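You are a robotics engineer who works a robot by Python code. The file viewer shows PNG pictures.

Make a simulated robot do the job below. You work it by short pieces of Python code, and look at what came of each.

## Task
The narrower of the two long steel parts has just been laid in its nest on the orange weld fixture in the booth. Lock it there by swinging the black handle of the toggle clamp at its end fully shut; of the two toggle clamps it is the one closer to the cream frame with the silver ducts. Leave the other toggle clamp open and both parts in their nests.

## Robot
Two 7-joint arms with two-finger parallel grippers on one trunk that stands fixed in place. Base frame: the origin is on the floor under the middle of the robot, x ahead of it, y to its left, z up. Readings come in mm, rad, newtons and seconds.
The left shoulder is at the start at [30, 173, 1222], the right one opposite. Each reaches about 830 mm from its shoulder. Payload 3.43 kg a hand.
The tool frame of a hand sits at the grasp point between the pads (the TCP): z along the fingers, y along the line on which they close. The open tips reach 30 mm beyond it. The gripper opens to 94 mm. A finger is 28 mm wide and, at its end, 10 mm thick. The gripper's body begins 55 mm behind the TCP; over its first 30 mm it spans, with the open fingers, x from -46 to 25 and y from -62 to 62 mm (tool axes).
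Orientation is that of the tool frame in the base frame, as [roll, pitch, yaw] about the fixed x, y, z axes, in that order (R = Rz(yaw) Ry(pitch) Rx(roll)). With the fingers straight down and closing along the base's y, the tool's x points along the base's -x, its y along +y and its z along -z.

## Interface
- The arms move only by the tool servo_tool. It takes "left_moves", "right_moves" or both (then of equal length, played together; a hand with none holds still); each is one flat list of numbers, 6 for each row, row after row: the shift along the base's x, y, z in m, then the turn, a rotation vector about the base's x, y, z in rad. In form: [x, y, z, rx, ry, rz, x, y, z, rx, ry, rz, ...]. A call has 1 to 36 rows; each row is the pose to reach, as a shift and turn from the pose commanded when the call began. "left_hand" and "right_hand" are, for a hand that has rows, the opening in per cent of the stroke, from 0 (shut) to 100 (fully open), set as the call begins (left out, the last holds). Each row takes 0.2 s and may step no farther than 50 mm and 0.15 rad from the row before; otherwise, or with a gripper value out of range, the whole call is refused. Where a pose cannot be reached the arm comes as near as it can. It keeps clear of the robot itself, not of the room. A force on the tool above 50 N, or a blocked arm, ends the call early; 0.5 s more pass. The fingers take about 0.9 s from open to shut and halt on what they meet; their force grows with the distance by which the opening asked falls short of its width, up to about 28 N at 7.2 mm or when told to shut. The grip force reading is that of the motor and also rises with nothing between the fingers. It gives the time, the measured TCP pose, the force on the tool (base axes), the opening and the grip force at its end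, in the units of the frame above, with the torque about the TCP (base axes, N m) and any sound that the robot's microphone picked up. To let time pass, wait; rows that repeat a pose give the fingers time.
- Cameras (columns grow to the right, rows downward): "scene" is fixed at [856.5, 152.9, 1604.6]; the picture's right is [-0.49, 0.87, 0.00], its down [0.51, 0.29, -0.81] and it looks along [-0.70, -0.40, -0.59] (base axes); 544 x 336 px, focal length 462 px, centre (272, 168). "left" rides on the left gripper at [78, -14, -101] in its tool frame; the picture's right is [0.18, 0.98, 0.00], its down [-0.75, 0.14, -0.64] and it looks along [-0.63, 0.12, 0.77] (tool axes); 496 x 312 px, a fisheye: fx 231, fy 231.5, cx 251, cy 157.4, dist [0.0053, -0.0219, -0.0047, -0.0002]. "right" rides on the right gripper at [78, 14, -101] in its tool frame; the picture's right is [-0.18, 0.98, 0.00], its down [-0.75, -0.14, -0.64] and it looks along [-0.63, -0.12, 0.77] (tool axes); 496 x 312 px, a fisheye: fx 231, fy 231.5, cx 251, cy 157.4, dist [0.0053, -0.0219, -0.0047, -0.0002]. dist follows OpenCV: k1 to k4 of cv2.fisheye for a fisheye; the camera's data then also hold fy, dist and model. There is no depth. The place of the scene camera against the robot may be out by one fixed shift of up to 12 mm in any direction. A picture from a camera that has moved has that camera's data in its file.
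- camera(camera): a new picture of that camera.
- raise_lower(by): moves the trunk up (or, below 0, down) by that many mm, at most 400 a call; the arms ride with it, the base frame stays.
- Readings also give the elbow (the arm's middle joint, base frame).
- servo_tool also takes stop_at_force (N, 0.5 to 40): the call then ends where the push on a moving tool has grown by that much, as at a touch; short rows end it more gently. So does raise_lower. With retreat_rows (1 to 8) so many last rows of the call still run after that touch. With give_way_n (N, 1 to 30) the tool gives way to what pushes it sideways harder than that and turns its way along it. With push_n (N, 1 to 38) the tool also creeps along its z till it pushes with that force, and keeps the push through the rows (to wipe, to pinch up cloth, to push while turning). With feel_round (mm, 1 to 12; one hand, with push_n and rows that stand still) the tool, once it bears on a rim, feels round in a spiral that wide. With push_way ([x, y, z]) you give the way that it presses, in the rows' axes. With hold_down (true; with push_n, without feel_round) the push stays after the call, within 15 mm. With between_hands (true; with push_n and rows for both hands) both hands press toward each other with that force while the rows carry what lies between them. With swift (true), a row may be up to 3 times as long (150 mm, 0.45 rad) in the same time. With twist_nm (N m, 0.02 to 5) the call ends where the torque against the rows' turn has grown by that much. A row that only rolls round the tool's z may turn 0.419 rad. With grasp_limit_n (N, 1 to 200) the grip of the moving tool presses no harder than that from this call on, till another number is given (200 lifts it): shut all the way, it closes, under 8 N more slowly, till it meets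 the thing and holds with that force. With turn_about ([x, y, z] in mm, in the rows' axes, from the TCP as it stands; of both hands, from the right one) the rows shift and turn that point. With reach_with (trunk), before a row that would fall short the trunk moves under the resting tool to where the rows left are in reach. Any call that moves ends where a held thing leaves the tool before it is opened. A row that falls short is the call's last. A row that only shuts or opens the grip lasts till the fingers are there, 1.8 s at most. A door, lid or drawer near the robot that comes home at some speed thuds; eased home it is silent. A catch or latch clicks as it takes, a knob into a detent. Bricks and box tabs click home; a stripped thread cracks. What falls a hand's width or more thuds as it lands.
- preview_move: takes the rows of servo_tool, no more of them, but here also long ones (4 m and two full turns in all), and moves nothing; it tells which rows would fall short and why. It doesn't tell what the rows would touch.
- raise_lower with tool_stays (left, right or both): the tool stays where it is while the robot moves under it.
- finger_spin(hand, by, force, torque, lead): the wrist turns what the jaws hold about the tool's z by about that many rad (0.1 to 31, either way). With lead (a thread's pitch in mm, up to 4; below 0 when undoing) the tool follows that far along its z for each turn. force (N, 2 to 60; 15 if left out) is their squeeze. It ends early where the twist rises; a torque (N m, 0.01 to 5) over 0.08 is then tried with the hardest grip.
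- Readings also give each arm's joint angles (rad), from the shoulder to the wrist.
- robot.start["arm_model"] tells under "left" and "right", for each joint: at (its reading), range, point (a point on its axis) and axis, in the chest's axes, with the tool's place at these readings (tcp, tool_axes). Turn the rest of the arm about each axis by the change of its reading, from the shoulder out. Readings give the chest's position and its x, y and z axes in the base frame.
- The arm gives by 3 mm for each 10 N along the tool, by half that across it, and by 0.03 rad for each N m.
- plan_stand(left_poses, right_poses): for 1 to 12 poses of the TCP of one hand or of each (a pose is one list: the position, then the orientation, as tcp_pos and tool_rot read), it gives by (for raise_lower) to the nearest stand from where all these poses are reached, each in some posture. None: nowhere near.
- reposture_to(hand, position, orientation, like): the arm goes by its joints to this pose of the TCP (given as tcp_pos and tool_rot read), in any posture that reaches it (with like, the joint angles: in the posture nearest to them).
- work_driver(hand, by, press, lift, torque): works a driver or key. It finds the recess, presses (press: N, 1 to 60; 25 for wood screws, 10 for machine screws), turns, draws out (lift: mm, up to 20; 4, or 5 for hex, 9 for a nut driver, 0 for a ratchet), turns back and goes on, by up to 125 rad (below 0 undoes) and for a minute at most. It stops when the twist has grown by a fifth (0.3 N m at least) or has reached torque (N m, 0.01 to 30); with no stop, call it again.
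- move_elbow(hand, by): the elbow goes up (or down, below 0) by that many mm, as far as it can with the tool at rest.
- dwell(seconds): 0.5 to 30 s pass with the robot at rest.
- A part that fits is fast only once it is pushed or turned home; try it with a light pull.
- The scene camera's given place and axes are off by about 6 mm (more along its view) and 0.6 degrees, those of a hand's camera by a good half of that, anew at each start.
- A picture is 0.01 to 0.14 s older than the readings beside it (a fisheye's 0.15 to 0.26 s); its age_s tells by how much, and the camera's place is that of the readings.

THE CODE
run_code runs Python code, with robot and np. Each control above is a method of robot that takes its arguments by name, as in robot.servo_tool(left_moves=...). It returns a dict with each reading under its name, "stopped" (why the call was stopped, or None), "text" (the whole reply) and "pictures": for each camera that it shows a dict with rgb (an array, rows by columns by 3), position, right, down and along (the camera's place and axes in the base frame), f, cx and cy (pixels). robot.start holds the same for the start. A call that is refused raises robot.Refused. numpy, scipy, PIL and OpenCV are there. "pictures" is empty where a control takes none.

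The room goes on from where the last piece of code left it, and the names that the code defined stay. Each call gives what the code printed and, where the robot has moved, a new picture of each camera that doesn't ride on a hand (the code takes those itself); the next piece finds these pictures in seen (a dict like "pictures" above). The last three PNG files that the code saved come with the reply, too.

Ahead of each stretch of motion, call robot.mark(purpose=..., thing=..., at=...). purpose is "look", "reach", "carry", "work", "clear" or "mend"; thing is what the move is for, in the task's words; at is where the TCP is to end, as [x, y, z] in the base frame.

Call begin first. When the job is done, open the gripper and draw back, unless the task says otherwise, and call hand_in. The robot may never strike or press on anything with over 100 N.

Request:
begin()

```text
The code runs in /workdir/runs/start0.
clock: 0.0
left_tcp_pos: [423.0, 72.7, 1306.9]
left_tool_rot: [3.141, -0.001, 3.141]
left_force: [0.3, -0.3, -0.6]
left_torque: [0.03, -0.01, 0.03]
left_width: 94.3
left_grasp_force: 0.1
left_joint angles: [-0.435, 0.347, 0.028, 1.518, -0.325, 1.445, 0.531]
left_elbow: [156.4, 215.8, 1517.2]
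right_tcp_pos: [373.4, -347.9, 1340.7]
right_tool_rot: [3.141, 0.001, -3.141]
right_force: [0.2, 1.0, 0.0]
right_torque: [0.0, -0.02, 0.0]
right_width: 94.1
right_grasp_force: 0.0
right_joint angles: [0.204, 0.049, 0.054, 1.492, -0.349, 1.546, -0.15]
right_elbow: [81.9, -291.5, 1518.3]
trunk travel left (down, up): [-338.0, 72.0]
chest position: [-0.8, -0.2, 1221.4]
chest axes: [[1.0, 0.0, 0.0], [0.0, 1.0, 0.0], [0.0, 0.0, 1.0]]
at 0 s; pictures: scene
```

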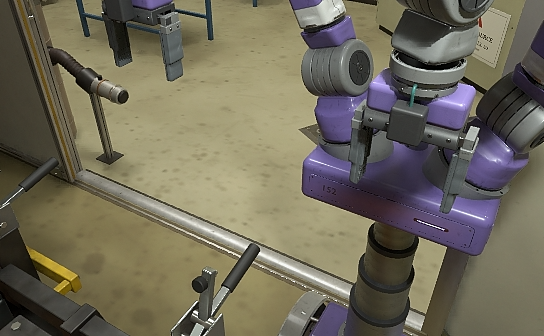

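```python
from PIL import Image
import cv2, json
print(robot.start.keys())
def save(p,name,s=2):
    im=Image.fromarray(p['rgb']); im=im.resize((im.width*s,im.height*s),Image.LANCZOS); im.save(name)
P={}
for c in ['scene','left','right']:
    r=robot.camera(camera=c)
    p=r['pictures'][c]; P[c]=p
    print(c,{k:v for k,v in p.items() if k!='rgb'})
    save(p,c+'0.png',3 if c=='scene' else 3)
print(robot.start['arm_model'])
```

```text
dict_keys(['stopped', 'text', 'clock', 'left_tcp_pos', 'left_tool_rot', 'left_force', 'left_torque', 'left_width', 'left_grasp_force', 'left_joint angles', 'left_elbow', 'right_tcp_pos', 'right_tool_rot', 'right_force', 'right_torque', 'right_width', 'right_grasp_force', 'right_joint angles', 'right_elbow', 'trunk travel left (down, up)', 'chest position', 'chest axes', 'pictures', 'arm_model'])
scene {'position': array([ 856.5,  152.9, 1604.6]), 'right': array([-0.4948,  0.869 ,  0.    ]), 'down': array([ 0.5112,  0.2911, -0.8086]), 'along': array([-0.7027, -0.4001, -0.5883]), 'f': 461.6, 'cx': 272.0, 'cy': 168.0, 'age_s': 0.094}
left {'position': array([ 344.8,   59.7, 1407.5]), 'right': array([-1.838e-01,  9.830e-01, -8.000e-04]), 'down': array([0.7545, 0.1417, 0.6408]), 'along': array([ 0.63  ,  0.1172, -0.7678]), 'f': 231.0, 'cx': 251.0, 'cy': 157.4, 'fy': 231.5, 'dist': array([ 0.0053, -0.0219, -0.0047, -0.0002]), 'model': 'fisheye', 'age_s': 0.228}
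right {'position': array([ 296.2, -334.1, 1441.5]), 'right': array([ 1.841e-01,  9.829e-01, -5.000e-04]), 'down': array([ 0.7538, -0.1409,  0.6418]), 'along': array([ 0.6307, -0.1185, -0.7669]), 'f': 231.0, 'cx': 251.0, 'cy': 157.4, 'fy': 231.5, 'dist': array([ 0.0053, -0.0219, -0.0047, -0.0002]), 'model': 'fisheye', 'age_s': 0.19}
{'left': {'at': [-0.43546, 0.3468, 0.02827, 1.51844, -0.32411, 1.44496, 0.53128], 'range': [[-2.25147, 2.25147], [-1.46608, 2.05949], [-2.56563, 2.56563], [0.03491, 2.56563], [-2.86234, 2.86234], [-2.00713, 2.00713], [-3.00197, 3.00197]], 'point': [[30.0, 119.2, -148.5], [30.0, 173.4, 0.0], [59.8, 191.6, 90.2], [159.2, 215.8, 294.5], [250.0, 175.5, 315.9], [423.1, 73.8, 290.5], [423.1, 73.8, 220.5]], 'axis': [[0.0, 0.3429, 0.9394], [0.4218, 0.8517, -0.3109], [-0.3082, -0.1878, -0.9326], [0.4458, 0.8375, -0.316], [-0.8554, 0.5026, 0.1254], [0.5066, 0.8622, -0.0001], [-0.0001, 0.0001, 1.0]], 'slides': [False, False, False, False, False, False, False], 'tcp': [423.2, 73.8, 85.5], 'tool_axes': [[-1.0, 0.0, -0.0001], [0.0, 1.0, -0.0001], [0.0001, -0.0001, -1.0]]}, 'right': {'at': [0.20351, 0.04974, 0.05428, 1.49243, -0.34854, 1.54671, -0.1501], 'range': [[-2.25147, 2.25147], [-1.46608, 2.05949], [-2.56563, 2.56563], [0.03491, 2.56563], [-2.86234, 2.86234], [-2.00713, 2.00713], [-3.00197, 3.00197]], 'point': [[30.0, -119.2, -148.5], [30.0, -173.4, 0.0], [34.7, -207.5, 90.4], [80.7, -291.2, 297.9], [173.8, -317.6, 329.0], [373.9, -347.9, 324.1], [373.9, -347.9, 254.1]], 'axis': [[0.0, 0.3429, -0.9394], [0.2021, 0.92, 0.3358], [0.0486, -0.3519, 0.9348], [0.1488, 0.928, 0.3416], [0.9885, -0.1496, -0.0241], [0.1496, 0.9887, 0.0001], [0.0, 0.0001, -1.0]], 'slides': [False, False, False, False, False, False, False], 'tcp': [373.9, -347.8, 119.1], 'tool_axes':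 [[-1.0, 0.0, 0.0], [0.0, 1.0, 0.0001], [0.0, 0.0001, -1.0]]}}
at 0 s; pictures: scene0.png, left0.png, right0.png
```

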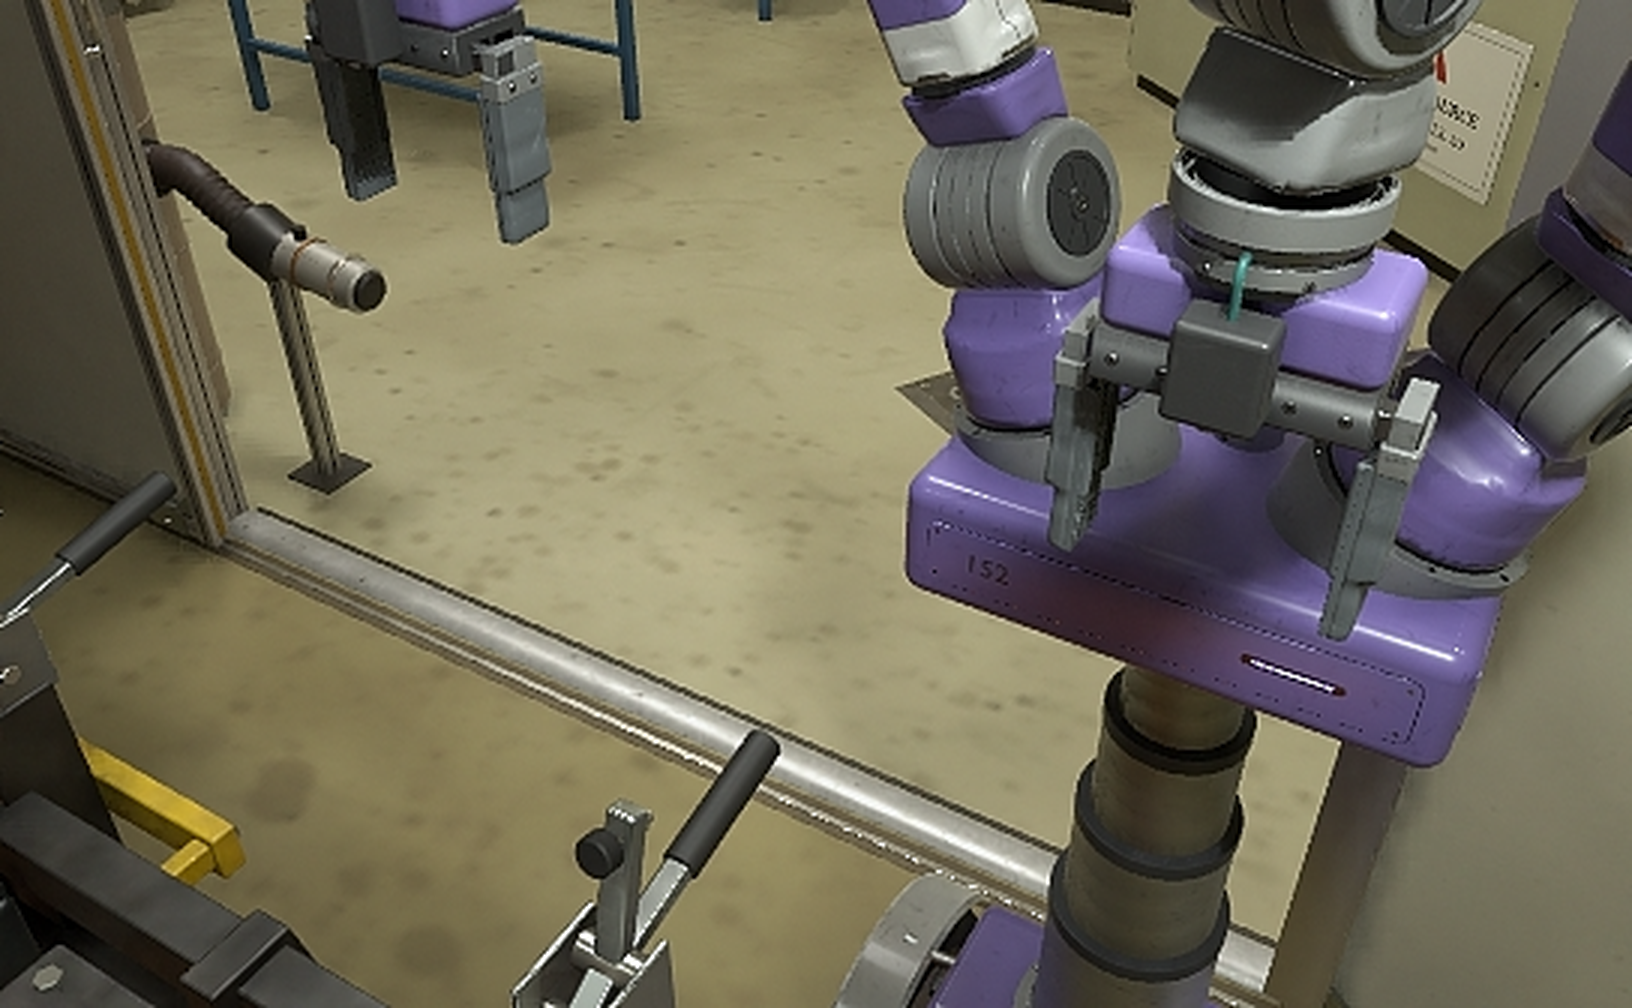

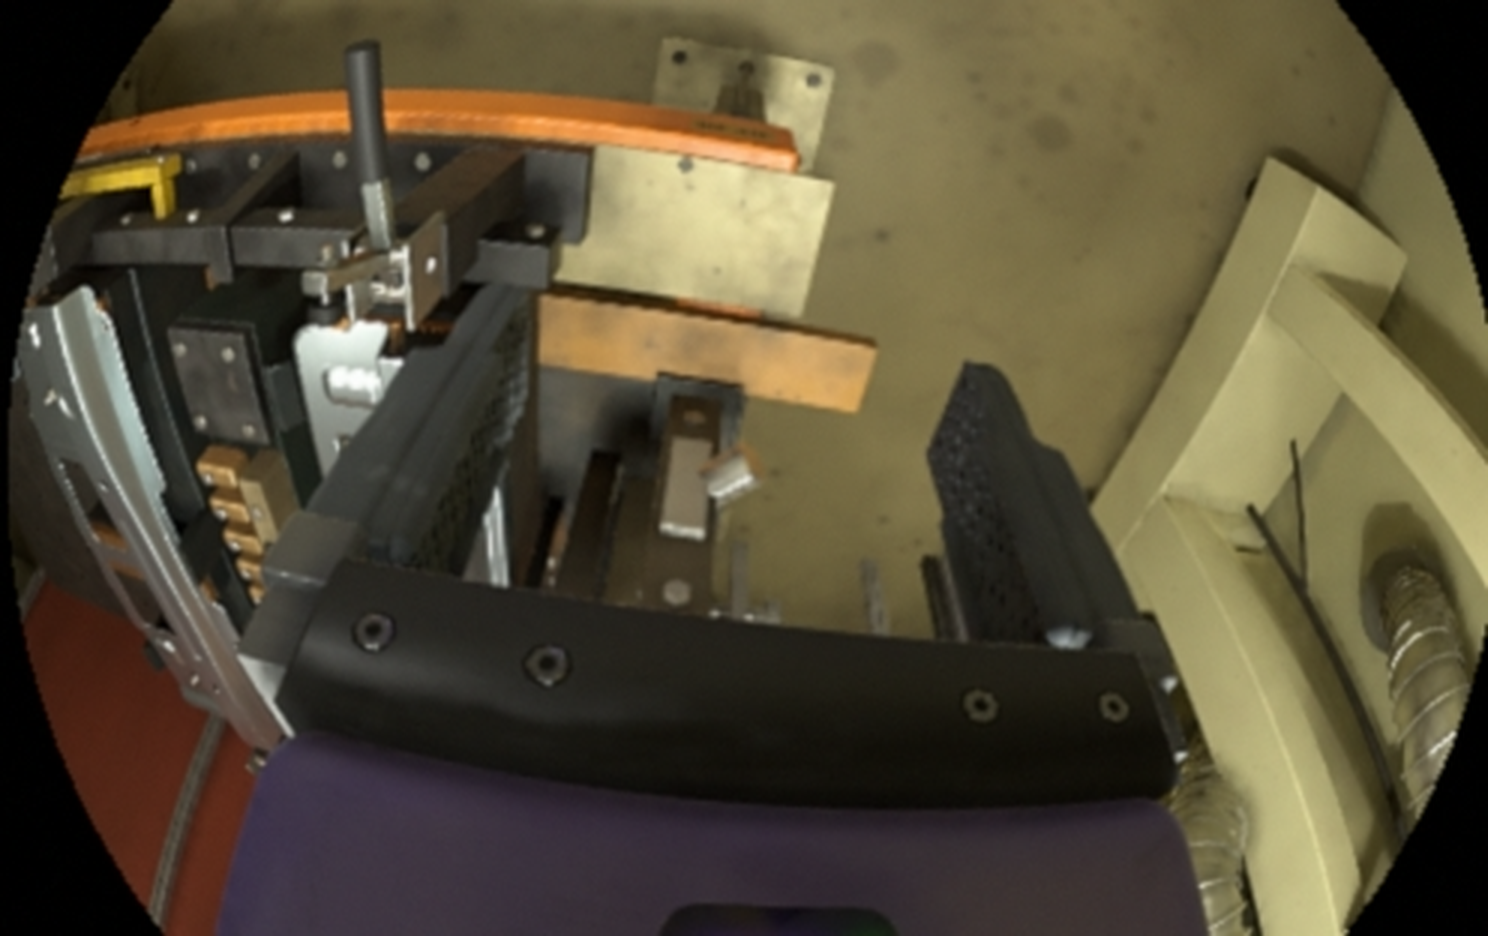

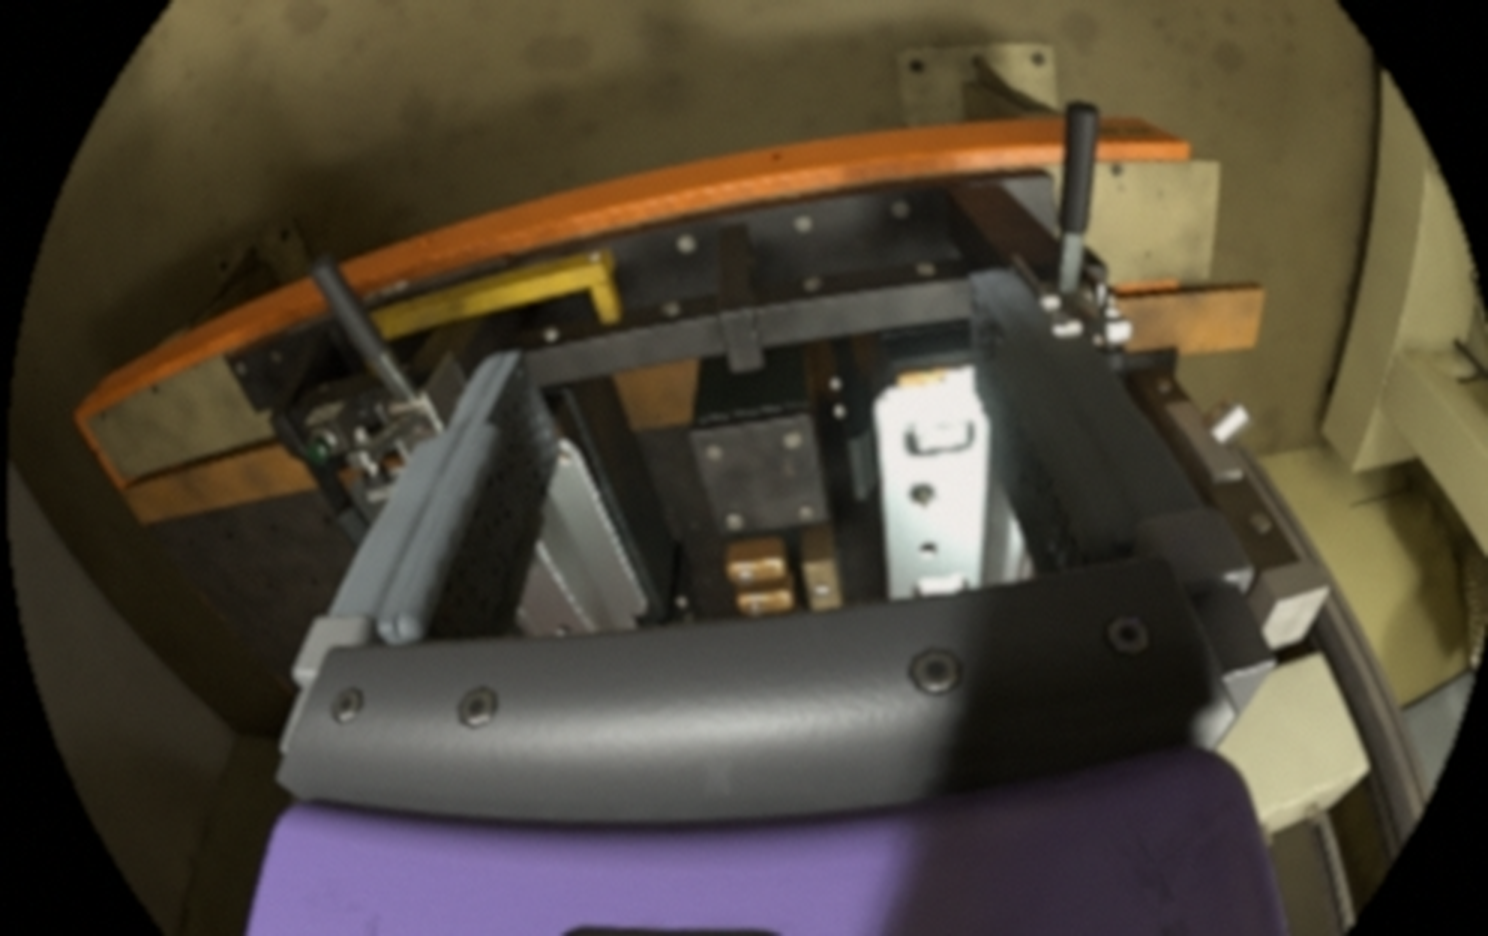

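```python
from PIL import ImageDraw
def crop(p,box,name,s=8,grid=10,gamma=1.0):
    a=p['rgb']
    if gamma!=1: a=(255*(a/255.)**gamma).astype(np.uint8)
    im=Image.fromarray(a).crop(box); im=im.resize((im.width*s,im.height*s),Image.BICUBIC)
    d=ImageDraw.Draw(im)
    if grid:
        for x in range((box[0]//grid+1)*grid,box[2],grid):
            X=(x-box[0]+0.5)*s; d.line([X,0,X,8],fill='yellow'); d.text((X+2,8),str(x),fill='yellow')
        for y in range((box[1]//grid+1)*grid,box[3],grid):
            Y=(y-box[1]+0.5)*s; d.line([0,Y,8,Y],fill='yellow'); d.text((10,Y-5),str(y),fill='yellow')
    im.save(name); return im
def avg(c,n=6):
    ps=[robot.camera(camera=c)['pictures'][c] for i in range(n)]
    p=dict(ps[-1]); p['rgb']=np.mean([q['rgb'].astype(float) for q in ps],0).round().astype(np.uint8); return p
P={c:avg(c) for c in ['scene','left','right']}
crop(P['scene'],(160,230,280,336),'a.png',9,gamma=0.8)
crop(P['left'],(80,5,200,135),'b.png',8,gamma=0.8)
crop(P['right'],(290,20,410,150),'c.png',8,gamma=0.8)
```

```text
at 0 s; pictures: a.png, b.png, c.png
```

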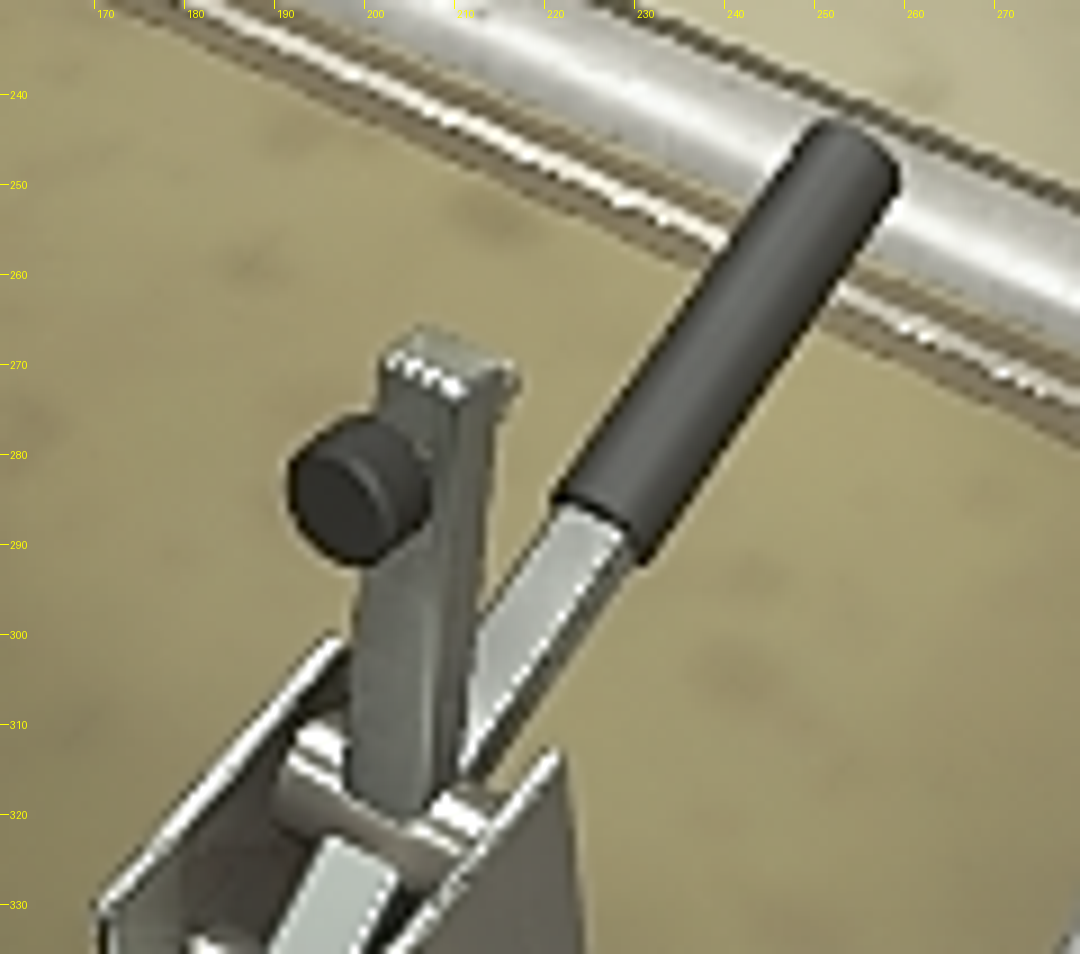

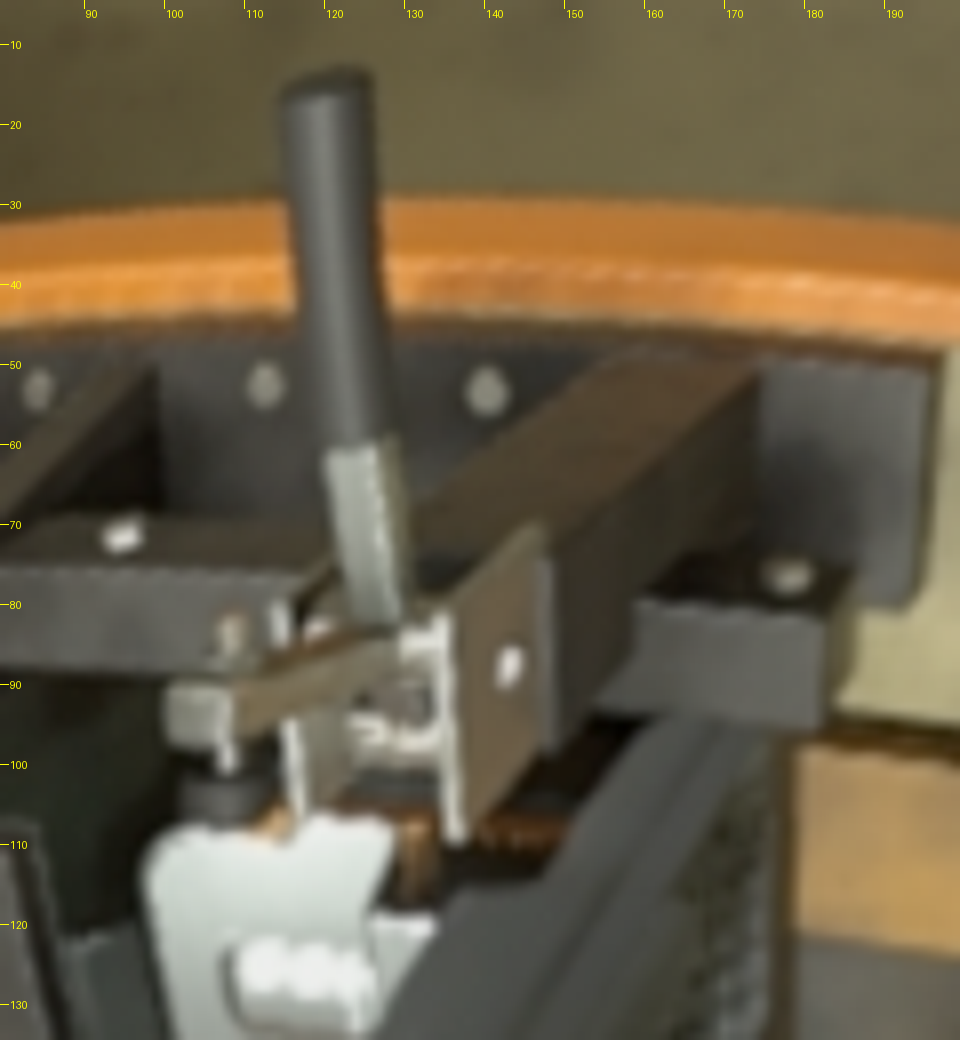

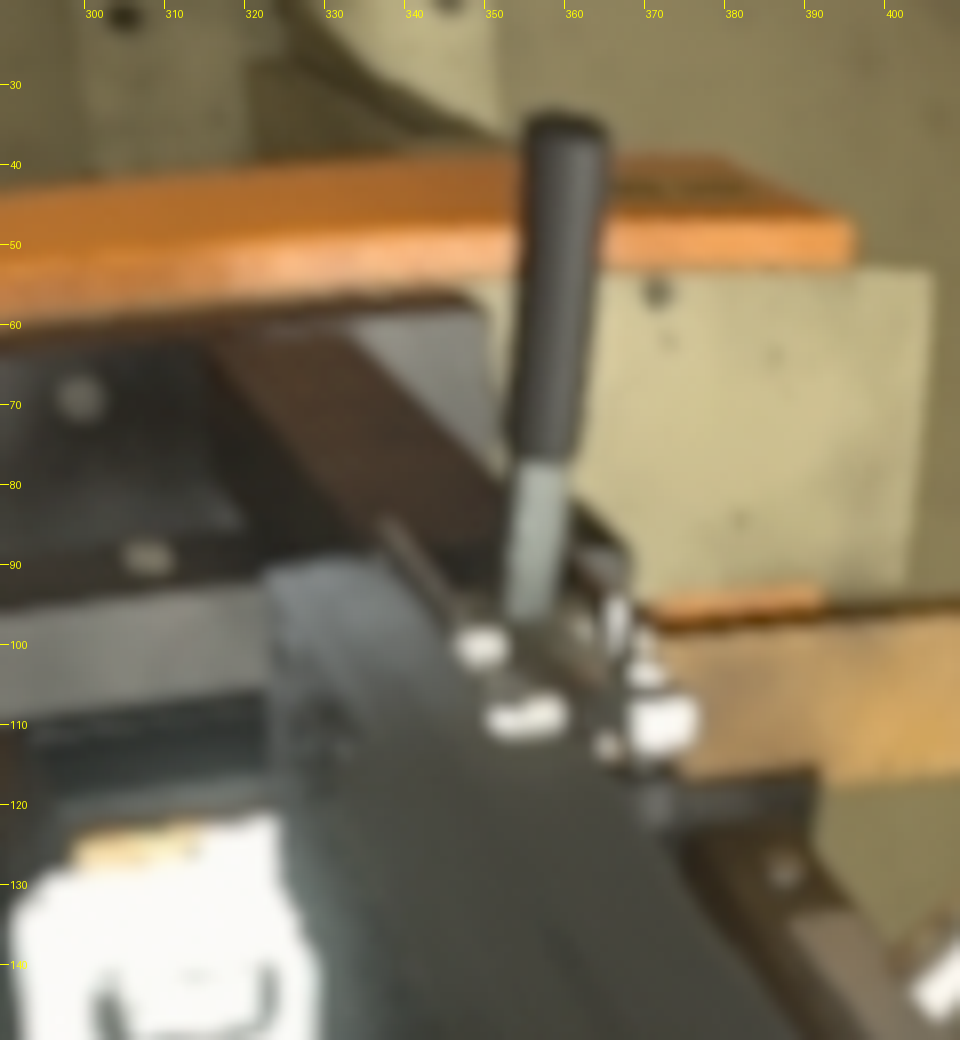

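```python
def ray(p,u,v):
    if p.get('model')=='fisheye':
        K=np.array([[p['f'],0,p['cx']],[0,p['fy'],p['cy']],[0,0,1.]])
        x=(u-p['cx'])/p['f']; y=(v-p['cy'])/p['fy']; td=np.hypot(x,y); th=td; k=p['dist']
        for i in range(20):
            f=th*(1+k[0]*th**2+k[1]*th**4+k[2]*th**6+k[3]*th**8)-td
            df=1+3*k[0]*th**2+5*k[1]*th**4+7*k[2]*th**6+9*k[3]*th**8
            th-=f/df
        d=np.array([np.sin(th)*x/td,np.sin(th)*y/td,np.cos(th)])
    else:
        d=np.array([(u-p['cx'])/p['f'],(v-p['cy'])/p['f'],1.])
    D=d[0]*p['right']+d[1]*p['down']+d[2]*p['along']
    return np.array(p['position'],float),D/np.linalg.norm(D)
def proj(p,X):
    d=np.array(X,float)-p['position']; x,y,z=d@p['right'],d@p['down'],d@p['along']
    if p.get('model')=='fisheye':
        r=np.hypot(x,y); th=np.arctan2(r,z); k=p['dist']
        td=th*(1+k[0]*th**2+k[1]*th**4+k[2]*th**6+k[3]*th**8)
        return np.array([p['cx']+p['f']*td*x/r,p['cy']+p['fy']*td*y/r])
    return np.array([p['cx']+p['f']*x/z,p['cy']+p['f']*y/z])
def tri(obs):
    A=np.zeros((3,3));b=np.zeros(3);rs=[]
    for p,u,v in obs:
        o,d=ray(p,u,v);M=np.eye(3)-np.outer(d,d);A+=M;b+=M@o;rs.append((o,M))
    X=np.linalg.solve(A,b)
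    return X.round(1),[round(float(np.linalg.norm(M@(X-o))),1) for o,M in rs]
def onplane(p,u,v,ax,val):
    o,d=ray(p,u,v);t=(val-o[ax])/d[ax];return (o+t*d).round(1)
S,L,R=P['scene'],P['left'],P['right']
pts={'tip':[(S,254,247),(L,120.3,15.5),(R,360.3,35.5)],
'gripbase':[(S,226,288.5),(L,124,60),(R,357.3,77)],
'armtop':[(S,208,269.5),(L,104,93.5),(R,372.3,110)],
'plate+y near top':[(S,221,313),(L,134.7,81),(R,366.5,94)],
'plate-y near top':[(S,197,300.5),(L,114.3,80)],
'plate-y far top':[(S,170.5,330.5),(L,117,107)],
'pad':[(S,197,286),(L,107.5,107)],
}
for k,o in pts.items():
    print(k,tri(o), tri(o[1:]) if len(o)>2 else '', tri(o[:2]))
crop(P['scene'],(0,140,120,336),'a.png',5,gamma=0.7)
crop(P['left'],(0,60,180,280),'b.png',5,gamma=0.8)
crop(P['right'],(70,70,200,200),'c.png',8,gamma=0.7)
```

```text
tip (array([ 386.4, -150.6, 1035.3]), [3.0, 3.7, 3.0]) (array([ 384.9, -151.4, 1040.5]), [2.1, 2.1]) (array([ 387.7, -151.8, 1034.5]), [3.0, 3.0])
gripbase (array([ 475. , -150.2, 1021. ]), [3.1, 3.6, 1.2]) (array([ 473. , -151.5, 1025.8]), [1.0, 1.0]) (array([ 475.4, -150.9, 1020.5]), [3.3, 3.3])
armtop (array([ 508.8, -151.2, 1098.7]), [3.1, 3.7, 1.9]) (array([ 505.6, -151.9, 1103.7]), [0.3, 0.3]) (array([ 509.2, -153.4, 1096.5]), [3.0, 3.0])
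plate+y near top (array([ 516.5, -128.4, 1022. ]), [2.6, 3.3, 3.0]) (array([ 513.1, -128.8, 1027.7]), [1.4, 1.4]) (array([ 517.6, -130.5, 1020.1]), [2.3, 2.3])
plate-y near top (array([ 517.4, -175.9, 1021.4]), [3.0, 3.0])  (array([ 517.4, -175.9, 1021.4]), [3.0, 3.0])
plate-y far top (array([ 578.9, -177.1, 1020.8]), [2.8, 2.8])  (array([ 578.9, -177.1, 1020.8]), [2.8, 2.8])
pad (array([ 537.6, -152.7, 1091.3]), [3.6, 3.6])  (array([ 537.6, -152.7, 1091.3]), [3.6, 3.6])
at 0 s; pictures: a.png, b.png, c.png
```

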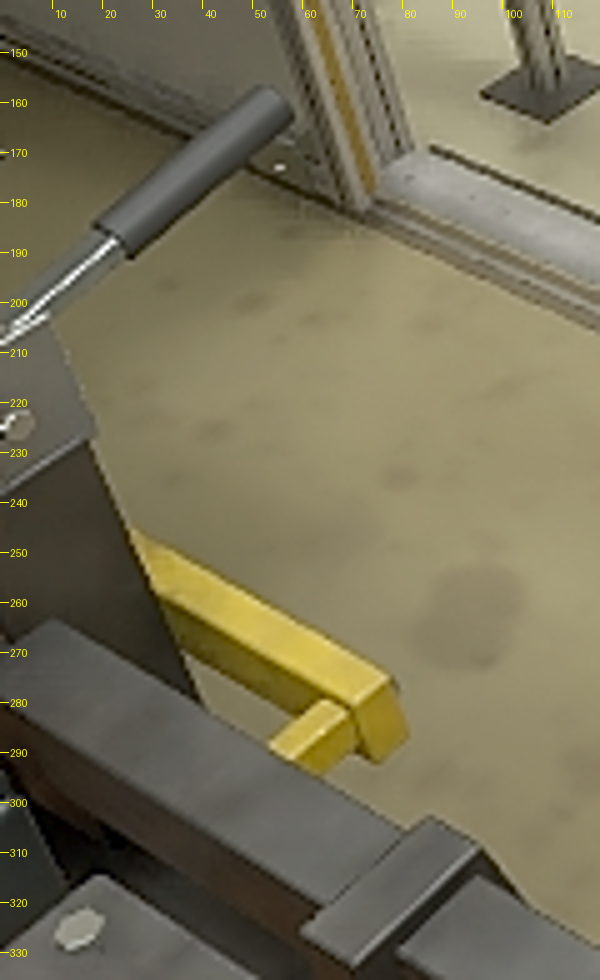

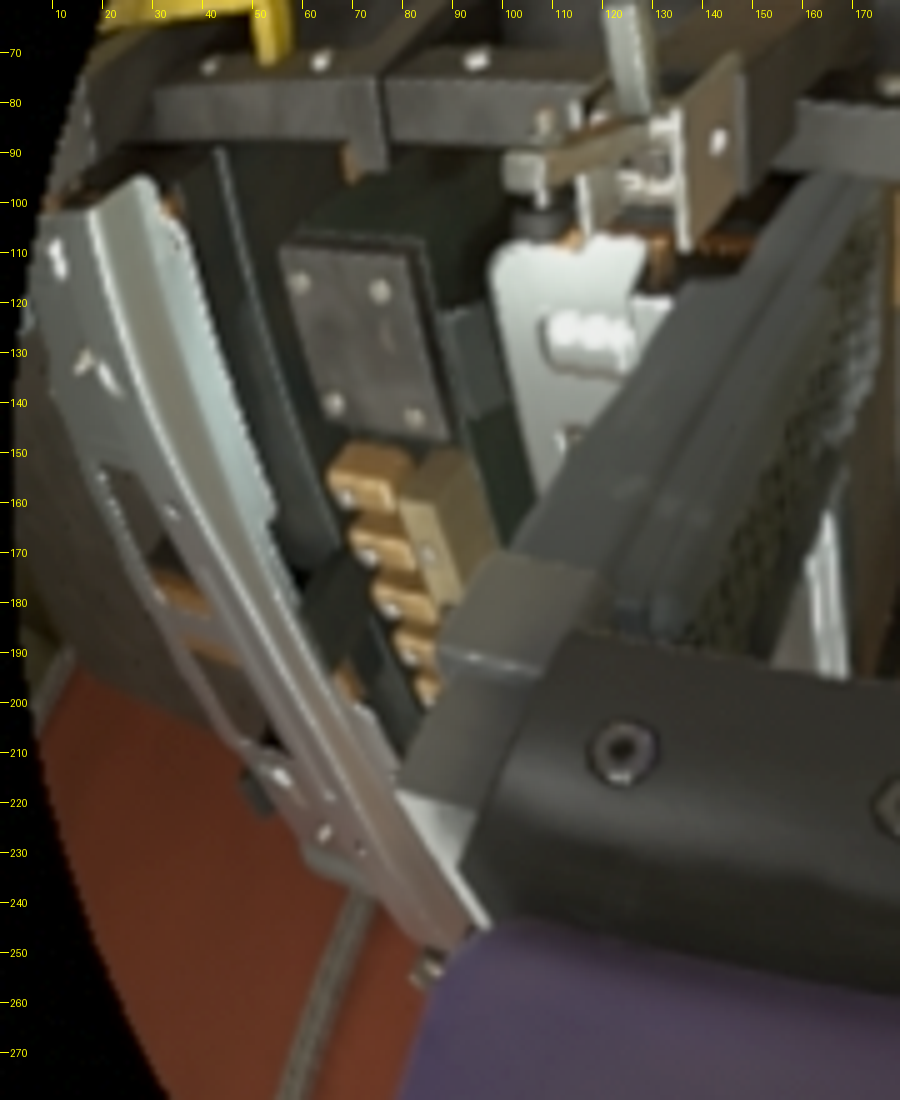

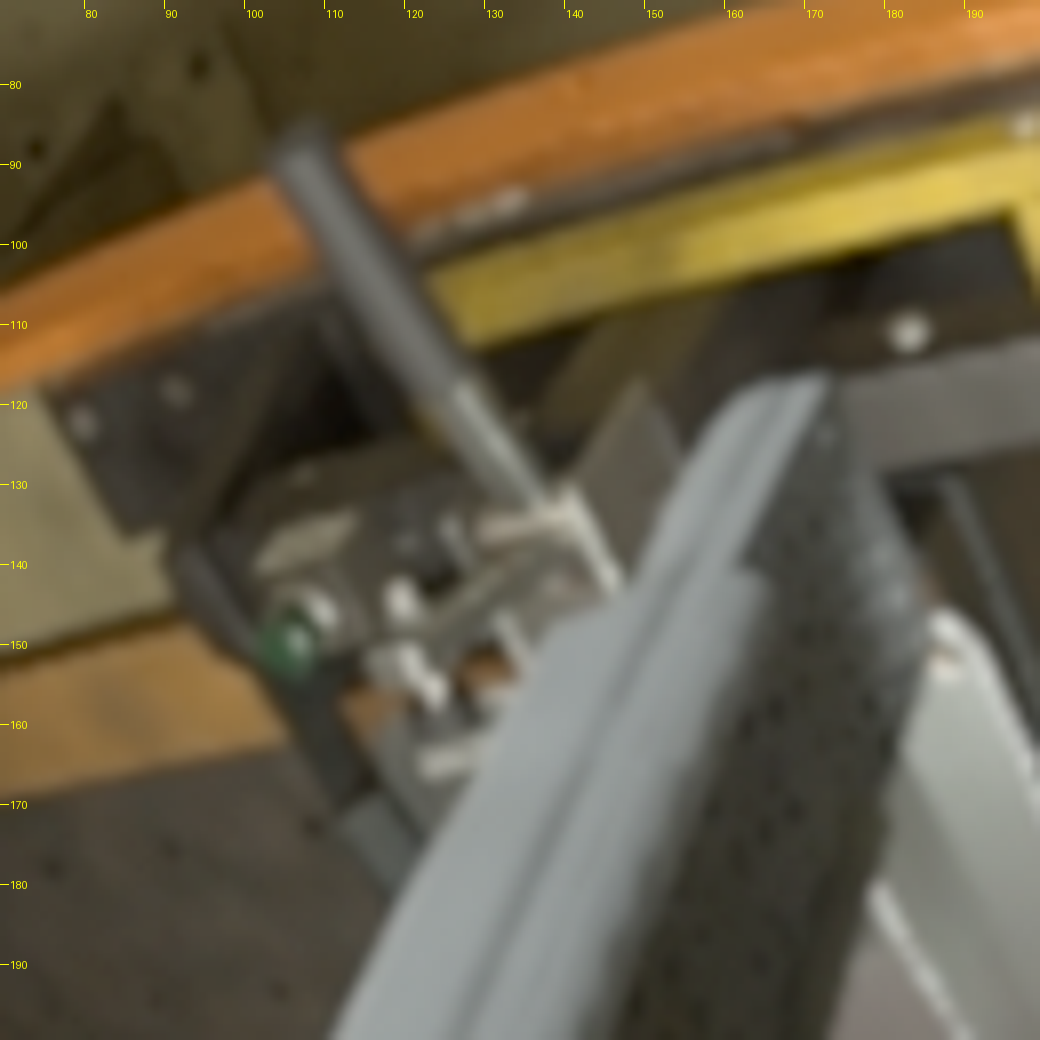

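```python
print('bolt',onplane(L,143.2,87.5,1,-126),onplane(L,143.2,87.5,1,-128))
for n,(u,v) in {'near top':(134.7,81),'far top':(136.5,109),'near bot':(146.5,69.5),'far bot':(146.8,96)}.items(): print(n,onplane(L,u,v,1,-128.8))
for n,(u,v,y) in {'near top':(221,313,-128),'pin1+y':(212,322,-131),'pin2+y':(208,327,-131),'pin1-y':(194,312,-173),'pin2-y':(192,317,-173),'bar under pin':(199.5,324.5,-151),'bar at bottom':(194,335,-151),'low pin':(182,335,-173),'arm low':(202,319,-151),'arm top':(206.5,271,-151),'tip':(254,247,-151),'gb':(226,288.5,-151)}.items(): print(n,onplane(S,u,v,1,y))
print('other tip',tri([(S,55,161),(R,107.7,87.5)]),'gb',tri([(S,22,187.5),(R,125,118.5)]), 'bolt',onplane(S,3,224,1,-590))
print('part end',tri([(L,100,110),(R,293,132)]),tri([(L,128,108),(R,323,122.5)]),tri([(L,113,147),(R,307,164)]))
crop(P['left'],(95,55,160,125),'a.png',14,grid=5)
crop(P['scene'],(165,290,230,336),'b.png',16,grid=5,gamma=0.7)
```

```text
bolt [ 542.  -126.   995.7] [ 544.1 -128.   991.3]
near top [ 514.2 -128.8 1028.6]
far top [ 574.5 -128.8 1029.1]
near bot [ 512.1 -128.8  969.6]
far bot [ 573.2 -128.8  972. ]
near top [ 518.1 -128.  1019.9]
pin1+y [ 537.2 -131.  1018.9]
pin2+y [ 547.1 -131.  1019.1]
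pin1-y [ 528.1 -173.  1004. ]
pin2-y [ 534.  -173.   998.6]
bar under pin [ 543.  -151.  1006.1]
bar at bottom [ 557.7 -151.   998.5]
low pin [ 560.7 -173.   986.2]
arm low [ 536.  -151.  1011.1]
arm top [ 512.8 -151.  1095. ]
tip [ 385.1 -151.  1029.7]
gb [ 471.8 -151.  1013.1]
other tip (array([ 384. , -655.4, 1035.4]), [3.2, 3.2]) gb (array([ 470. , -656.6, 1022.9]), [4.6, 4.6]) bolt [ 556.1 -590.  1019.3]
part end (array([ 642.4, -287.2,  941. ]), [0.3, 0.3]) (array([ 633.8, -202.8,  930.1]), [0.4, 0.4]) (array([ 748.6, -256. ,  956.6]), [0.0, 0.0])
at 0 s; pictures: a.png, b.png
```

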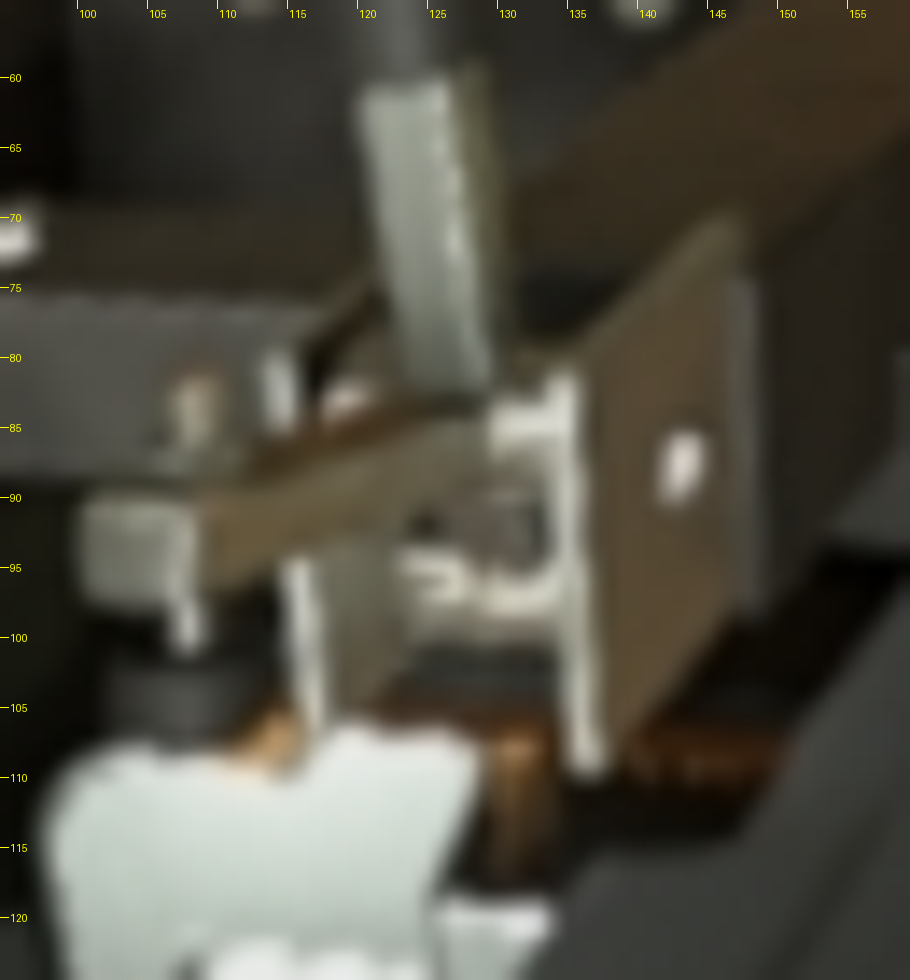

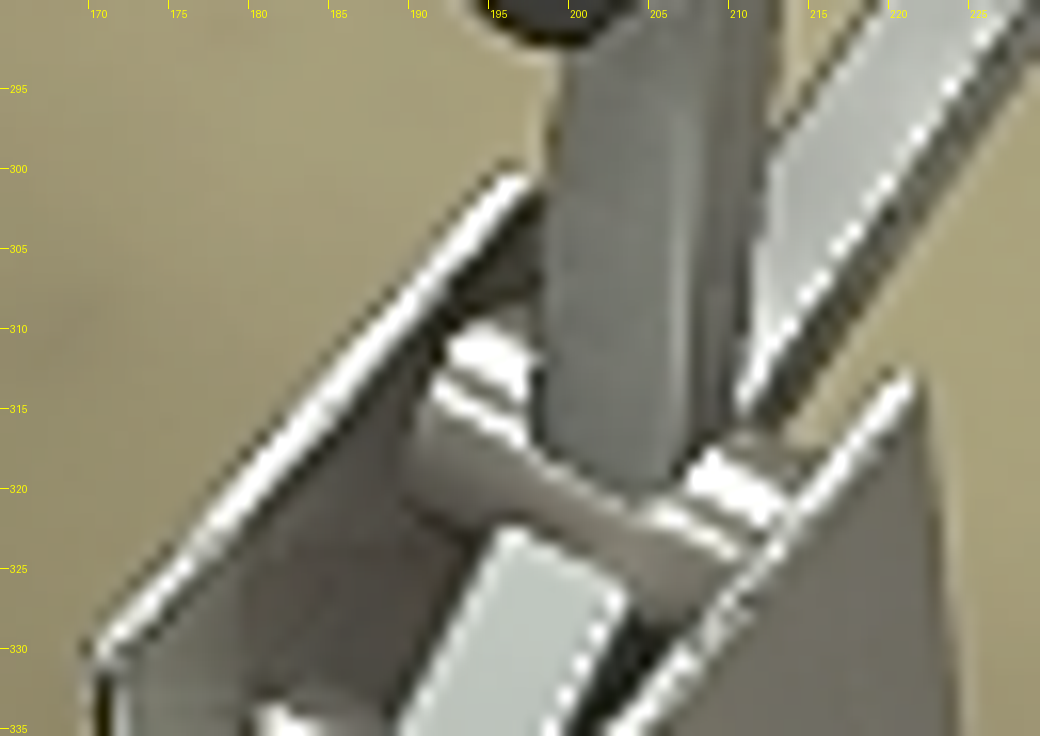

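```python
from scipy.spatial.transform import Rotation as Rot
def Rp(pitch):  # tool z points forward and 'pitch' degrees below level, closing along y
    a=np.radians(pitch); z=np.array([np.cos(a),0,-np.sin(a)]); y=np.array([0,1.,0]); return np.column_stack([np.cross(y,z),y,z])
cmd={'p':np.array(robot.start['right_tcp_pos'],float),'R':Rot.from_euler('xyz',robot.start['right_tool_rot']).as_matrix()}
def rows(poses):
    out=[]
    for p,Rm in poses:
        out+=list((np.array(p)-cmd['p'])/1000)+list(Rot.from_matrix(Rm@cmd['R'].T).as_rotvec())
    return [float(v) for v in out]
def line(p1,R1,n,p0=None,R0=None,ease=True):
    p0=cmd['p'] if p0 is None else np.array(p0); R0=cmd['R'] if R0 is None else R0
    rv=Rot.from_matrix(R1@R0.T).as_rotvec(); o=[]
    for i in range(1,n+1):
        t=i/n; s=t*t*(3-2*t) if ease else t
        o.append((p0+(np.array(p1)-p0)*s,Rot.from_rotvec(rv*s).as_matrix()@R0))
    return o
H=np.array([543,-151,999.])
def arc(a,r): return H+r*np.array([np.cos(np.radians(a)),0,np.sin(np.radians(a))])
for p0,p1 in [(35,80),(45,75),(55,70)]:
    g=arc(165.5,138); pre=g-80*Rp(p0)[:,2]
    ps=line(pre,Rp(p0),12)+line(g,Rp(p0),4,pre,Rp(p0))+[(arc(165.5-110*t,138),Rp(p0+(p1-p0)*t)) for t in np.linspace(0,1,13)[1:]]
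    print(p0,pre,g); print(robot.preview_move(right_moves=rows(ps))['text'])
print('bar',tri([(L,74,77),(R,247,105)]),tri([(L,94.5,71.5),(R,308,89)]))
```

```text
35 [ 343.86346208 -151.         1079.43855547] [ 409.39562563 -151.         1033.55244056]
right hand would fall short: row 8, 9, 10, 11, 12, 13, 14, 15, 16, 17, 18 (row 8: joint 4 at its end (1 is at the shoulder); short by 35.0 mm and 0.105 rad; another posture of the arm reaches the last pose; with reach_with the robot looks for a place from which the rows are in reach)
45 [ 352.82708313 -151.         1090.12098305] [ 409.39562563 -151.         1033.55244056]
right hand would fall short: row 8, 9, 10, 11, 12, 13, 14, 15, 16, 17 (row 8: joint 4 at its end (1 is at the shoulder); short by 4.0 mm and 0.017 rad; another posture of the arm reaches the last pose; with reach_with the robot looks for a place from which the rows are in reach)
55 [ 363.50951072 -151.         1099.0846041 ] [ 409.39562563 -151.         1033.55244056]
right hand would fall short: row 10, 11, 12, 13, 14 (row 10: joint 4 at its end (1 is at the shoulder); short by 14.0 mm and 0.035 rad; another posture of the arm reaches the last pose; with reach_with the robot looks for a place from which the rows are in reach)
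bar (array([ 563.3, -394.8,  905.2]), [0.8, 0.8]) (array([ 508.5, -249.7,  990.3]), [4.5, 4.5])
at 0 s; pictures: scene
```

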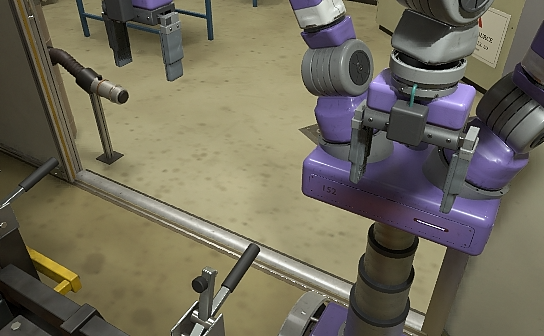

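```python
for p0,p1,off in [(55,65,(-15,0,80)),(60,70,(-25,0,80)),(62,70,(-30,0,78)),(65,70,(-34,0,73)),(70,70,(-28,0,75))]:
    g=arc(165.5,138); pre=g+np.array(off)
    ps=line(pre,Rp(p0),12)+line(g,Rp(p0),4,pre,Rp(p0))+[(arc(165.5-115*t,138),Rp(p0+(p1-p0)*t)) for t in np.linspace(0,1,13)[1:]]
    print(p0,pre.round(),g.round()); print(robot.preview_move(right_moves=rows(ps))['text'])
AM=robot.start['arm_model']['right']
def fk(q):
    T=np.eye(4); pts=[]
    for i in range(7):
        a=np.array(AM['axis'][i]);p=np.array(AM['point'][i]); pts.append(T[:3,:3]@p+T[:3,3])
        Rm=Rot.from_rotvec(a/np.linalg.norm(a)*(q[i]-AM['at'][i])).as_matrix()
        A=np.eye(4);A[:3,:3]=Rm;A[:3,3]=p-Rm@p;T=T@A
    return T[:3,:3]@np.array(AM['tcp'])+T[:3,3],pts
for q4 in [0.035,0.3,2.565]:
    q=list(AM['at']);q[3]=q4;_,pts=fk(q);print(q4,np.linalg.norm(pts[5]-pts[1]))
```

```text
55 [ 394. -151. 1114.] [ 409. -151. 1034.]
every row is in reach
60 [ 384. -151. 1114.] [ 409. -151. 1034.]
every row is in reach
62 [ 379. -151. 1112.] [ 409. -151. 1034.]
every row is in reach
65 [ 375. -151. 1107.] [ 409. -151. 1034.]
every row is in reach
70 [ 381. -151. 1109.] [ 409. -151. 1034.]
every row is in reach
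0.035 621.2044095464399
0.3 623.7113257484226
2.565 245.48182240892422
at 0 s; pictures: scene
```

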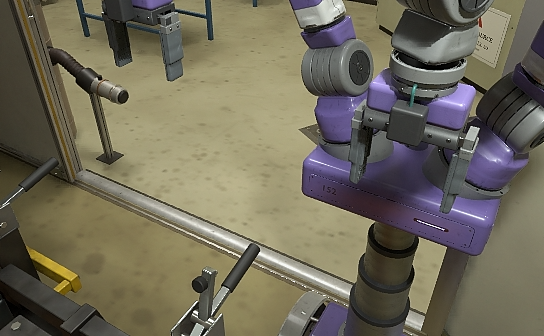

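```python
def go(poses,**kw):
    r=robot.servo_tool(right_moves=rows(poses),**kw)
    if r['stopped'] is None: cmd['p'],cmd['R']=np.array(poses[-1][0],float),poses[-1][1]
    else: cmd['p'],cmd['R']=np.array(r['right_tcp_pos'],float),Rot.from_euler('xyz',r['right_tool_rot']).as_matrix()
    print(r['text']); return r
robot.mark(purpose='reach',thing='black handle of the toggle clamp closer to the cream frame',at=[409,-151,1034])
r=go(line([384,-151,1114],Rp(60),11),right_hand=65)
R1=avg('right'); S1=avg('scene'); L1=avg('left')
save(R1,'a.png',3); save(L1,'b.png',2)
print({k:v for k,v in R1.items() if k!='rgb'})
for n,X in {'tip':(385,-151,1038),'gb':(473,-151,1018),'H':H,'armtop':(507,-151,1102)}.items(): print(n,proj(R1,X))
```

```text
clock: 2.7
left_tcp_pos: [423.0, 72.7, 1306.9]
left_tool_rot: [3.141, -0.001, 3.141]
left_force: [-0.5, -0.4, 0.4]
left_torque: [-0.01, 0.02, 0.03]
left_width: 94.3
left_grasp_force: 0.0
left_joint angles: [-0.435, 0.347, 0.028, 1.518, -0.325, 1.445, 0.531]
left_elbow: [156.4, 215.8, 1517.2]
right_tcp_pos: [383.0, -150.2, 1114.5]
right_tool_rot: [-3.14, 0.52, -3.137]
right_force: [0.3, 0.1, 0.0]
right_torque: [0.02, 0.01, 0.01]
right_width: 60.8
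right_grasp_force: 0.0
right_joint angles: [-0.003, 0.185, 0.187, 2.505, -1.663, 0.426, 1.644]
right_elbow: [125.8, -272.8, 1512.9]
right joints allow a turn about the tool's z of: [1.222, -4.538]
trunk travel left (down, up): [-338.0, 72.0]
chest position: [-0.8, -0.2, 1221.5]
chest axes: [[1.0, 0.0, 0.0], [0.0, 1.0, 0.0], [0.0, 0.0, 1.0]]
{'position': array([ 266.3, -135.7, 1164. ]), 'right': array([0.1575, 0.9833, 0.0915]), 'down': array([ 0.334 , -0.1403,  0.9322]), 'along': array([ 0.9294, -0.1162, -0.3504]), 'f': 231.0, 'cx': 251.0, 'cy': 157.4, 'fy': 231.5, 'dist': array([ 0.0053, -0.0219, -0.0047, -0.0002]), 'model': 'fisheye', 'age_s': 0.183}
tip [240.15949488  53.05941352]
gb [254.8265721   97.43831252]
H [260.68398801 114.61136967]
armtop [266.98776803 180.45955831]
at 3 s; pictures: scene, a.png, b.png
```

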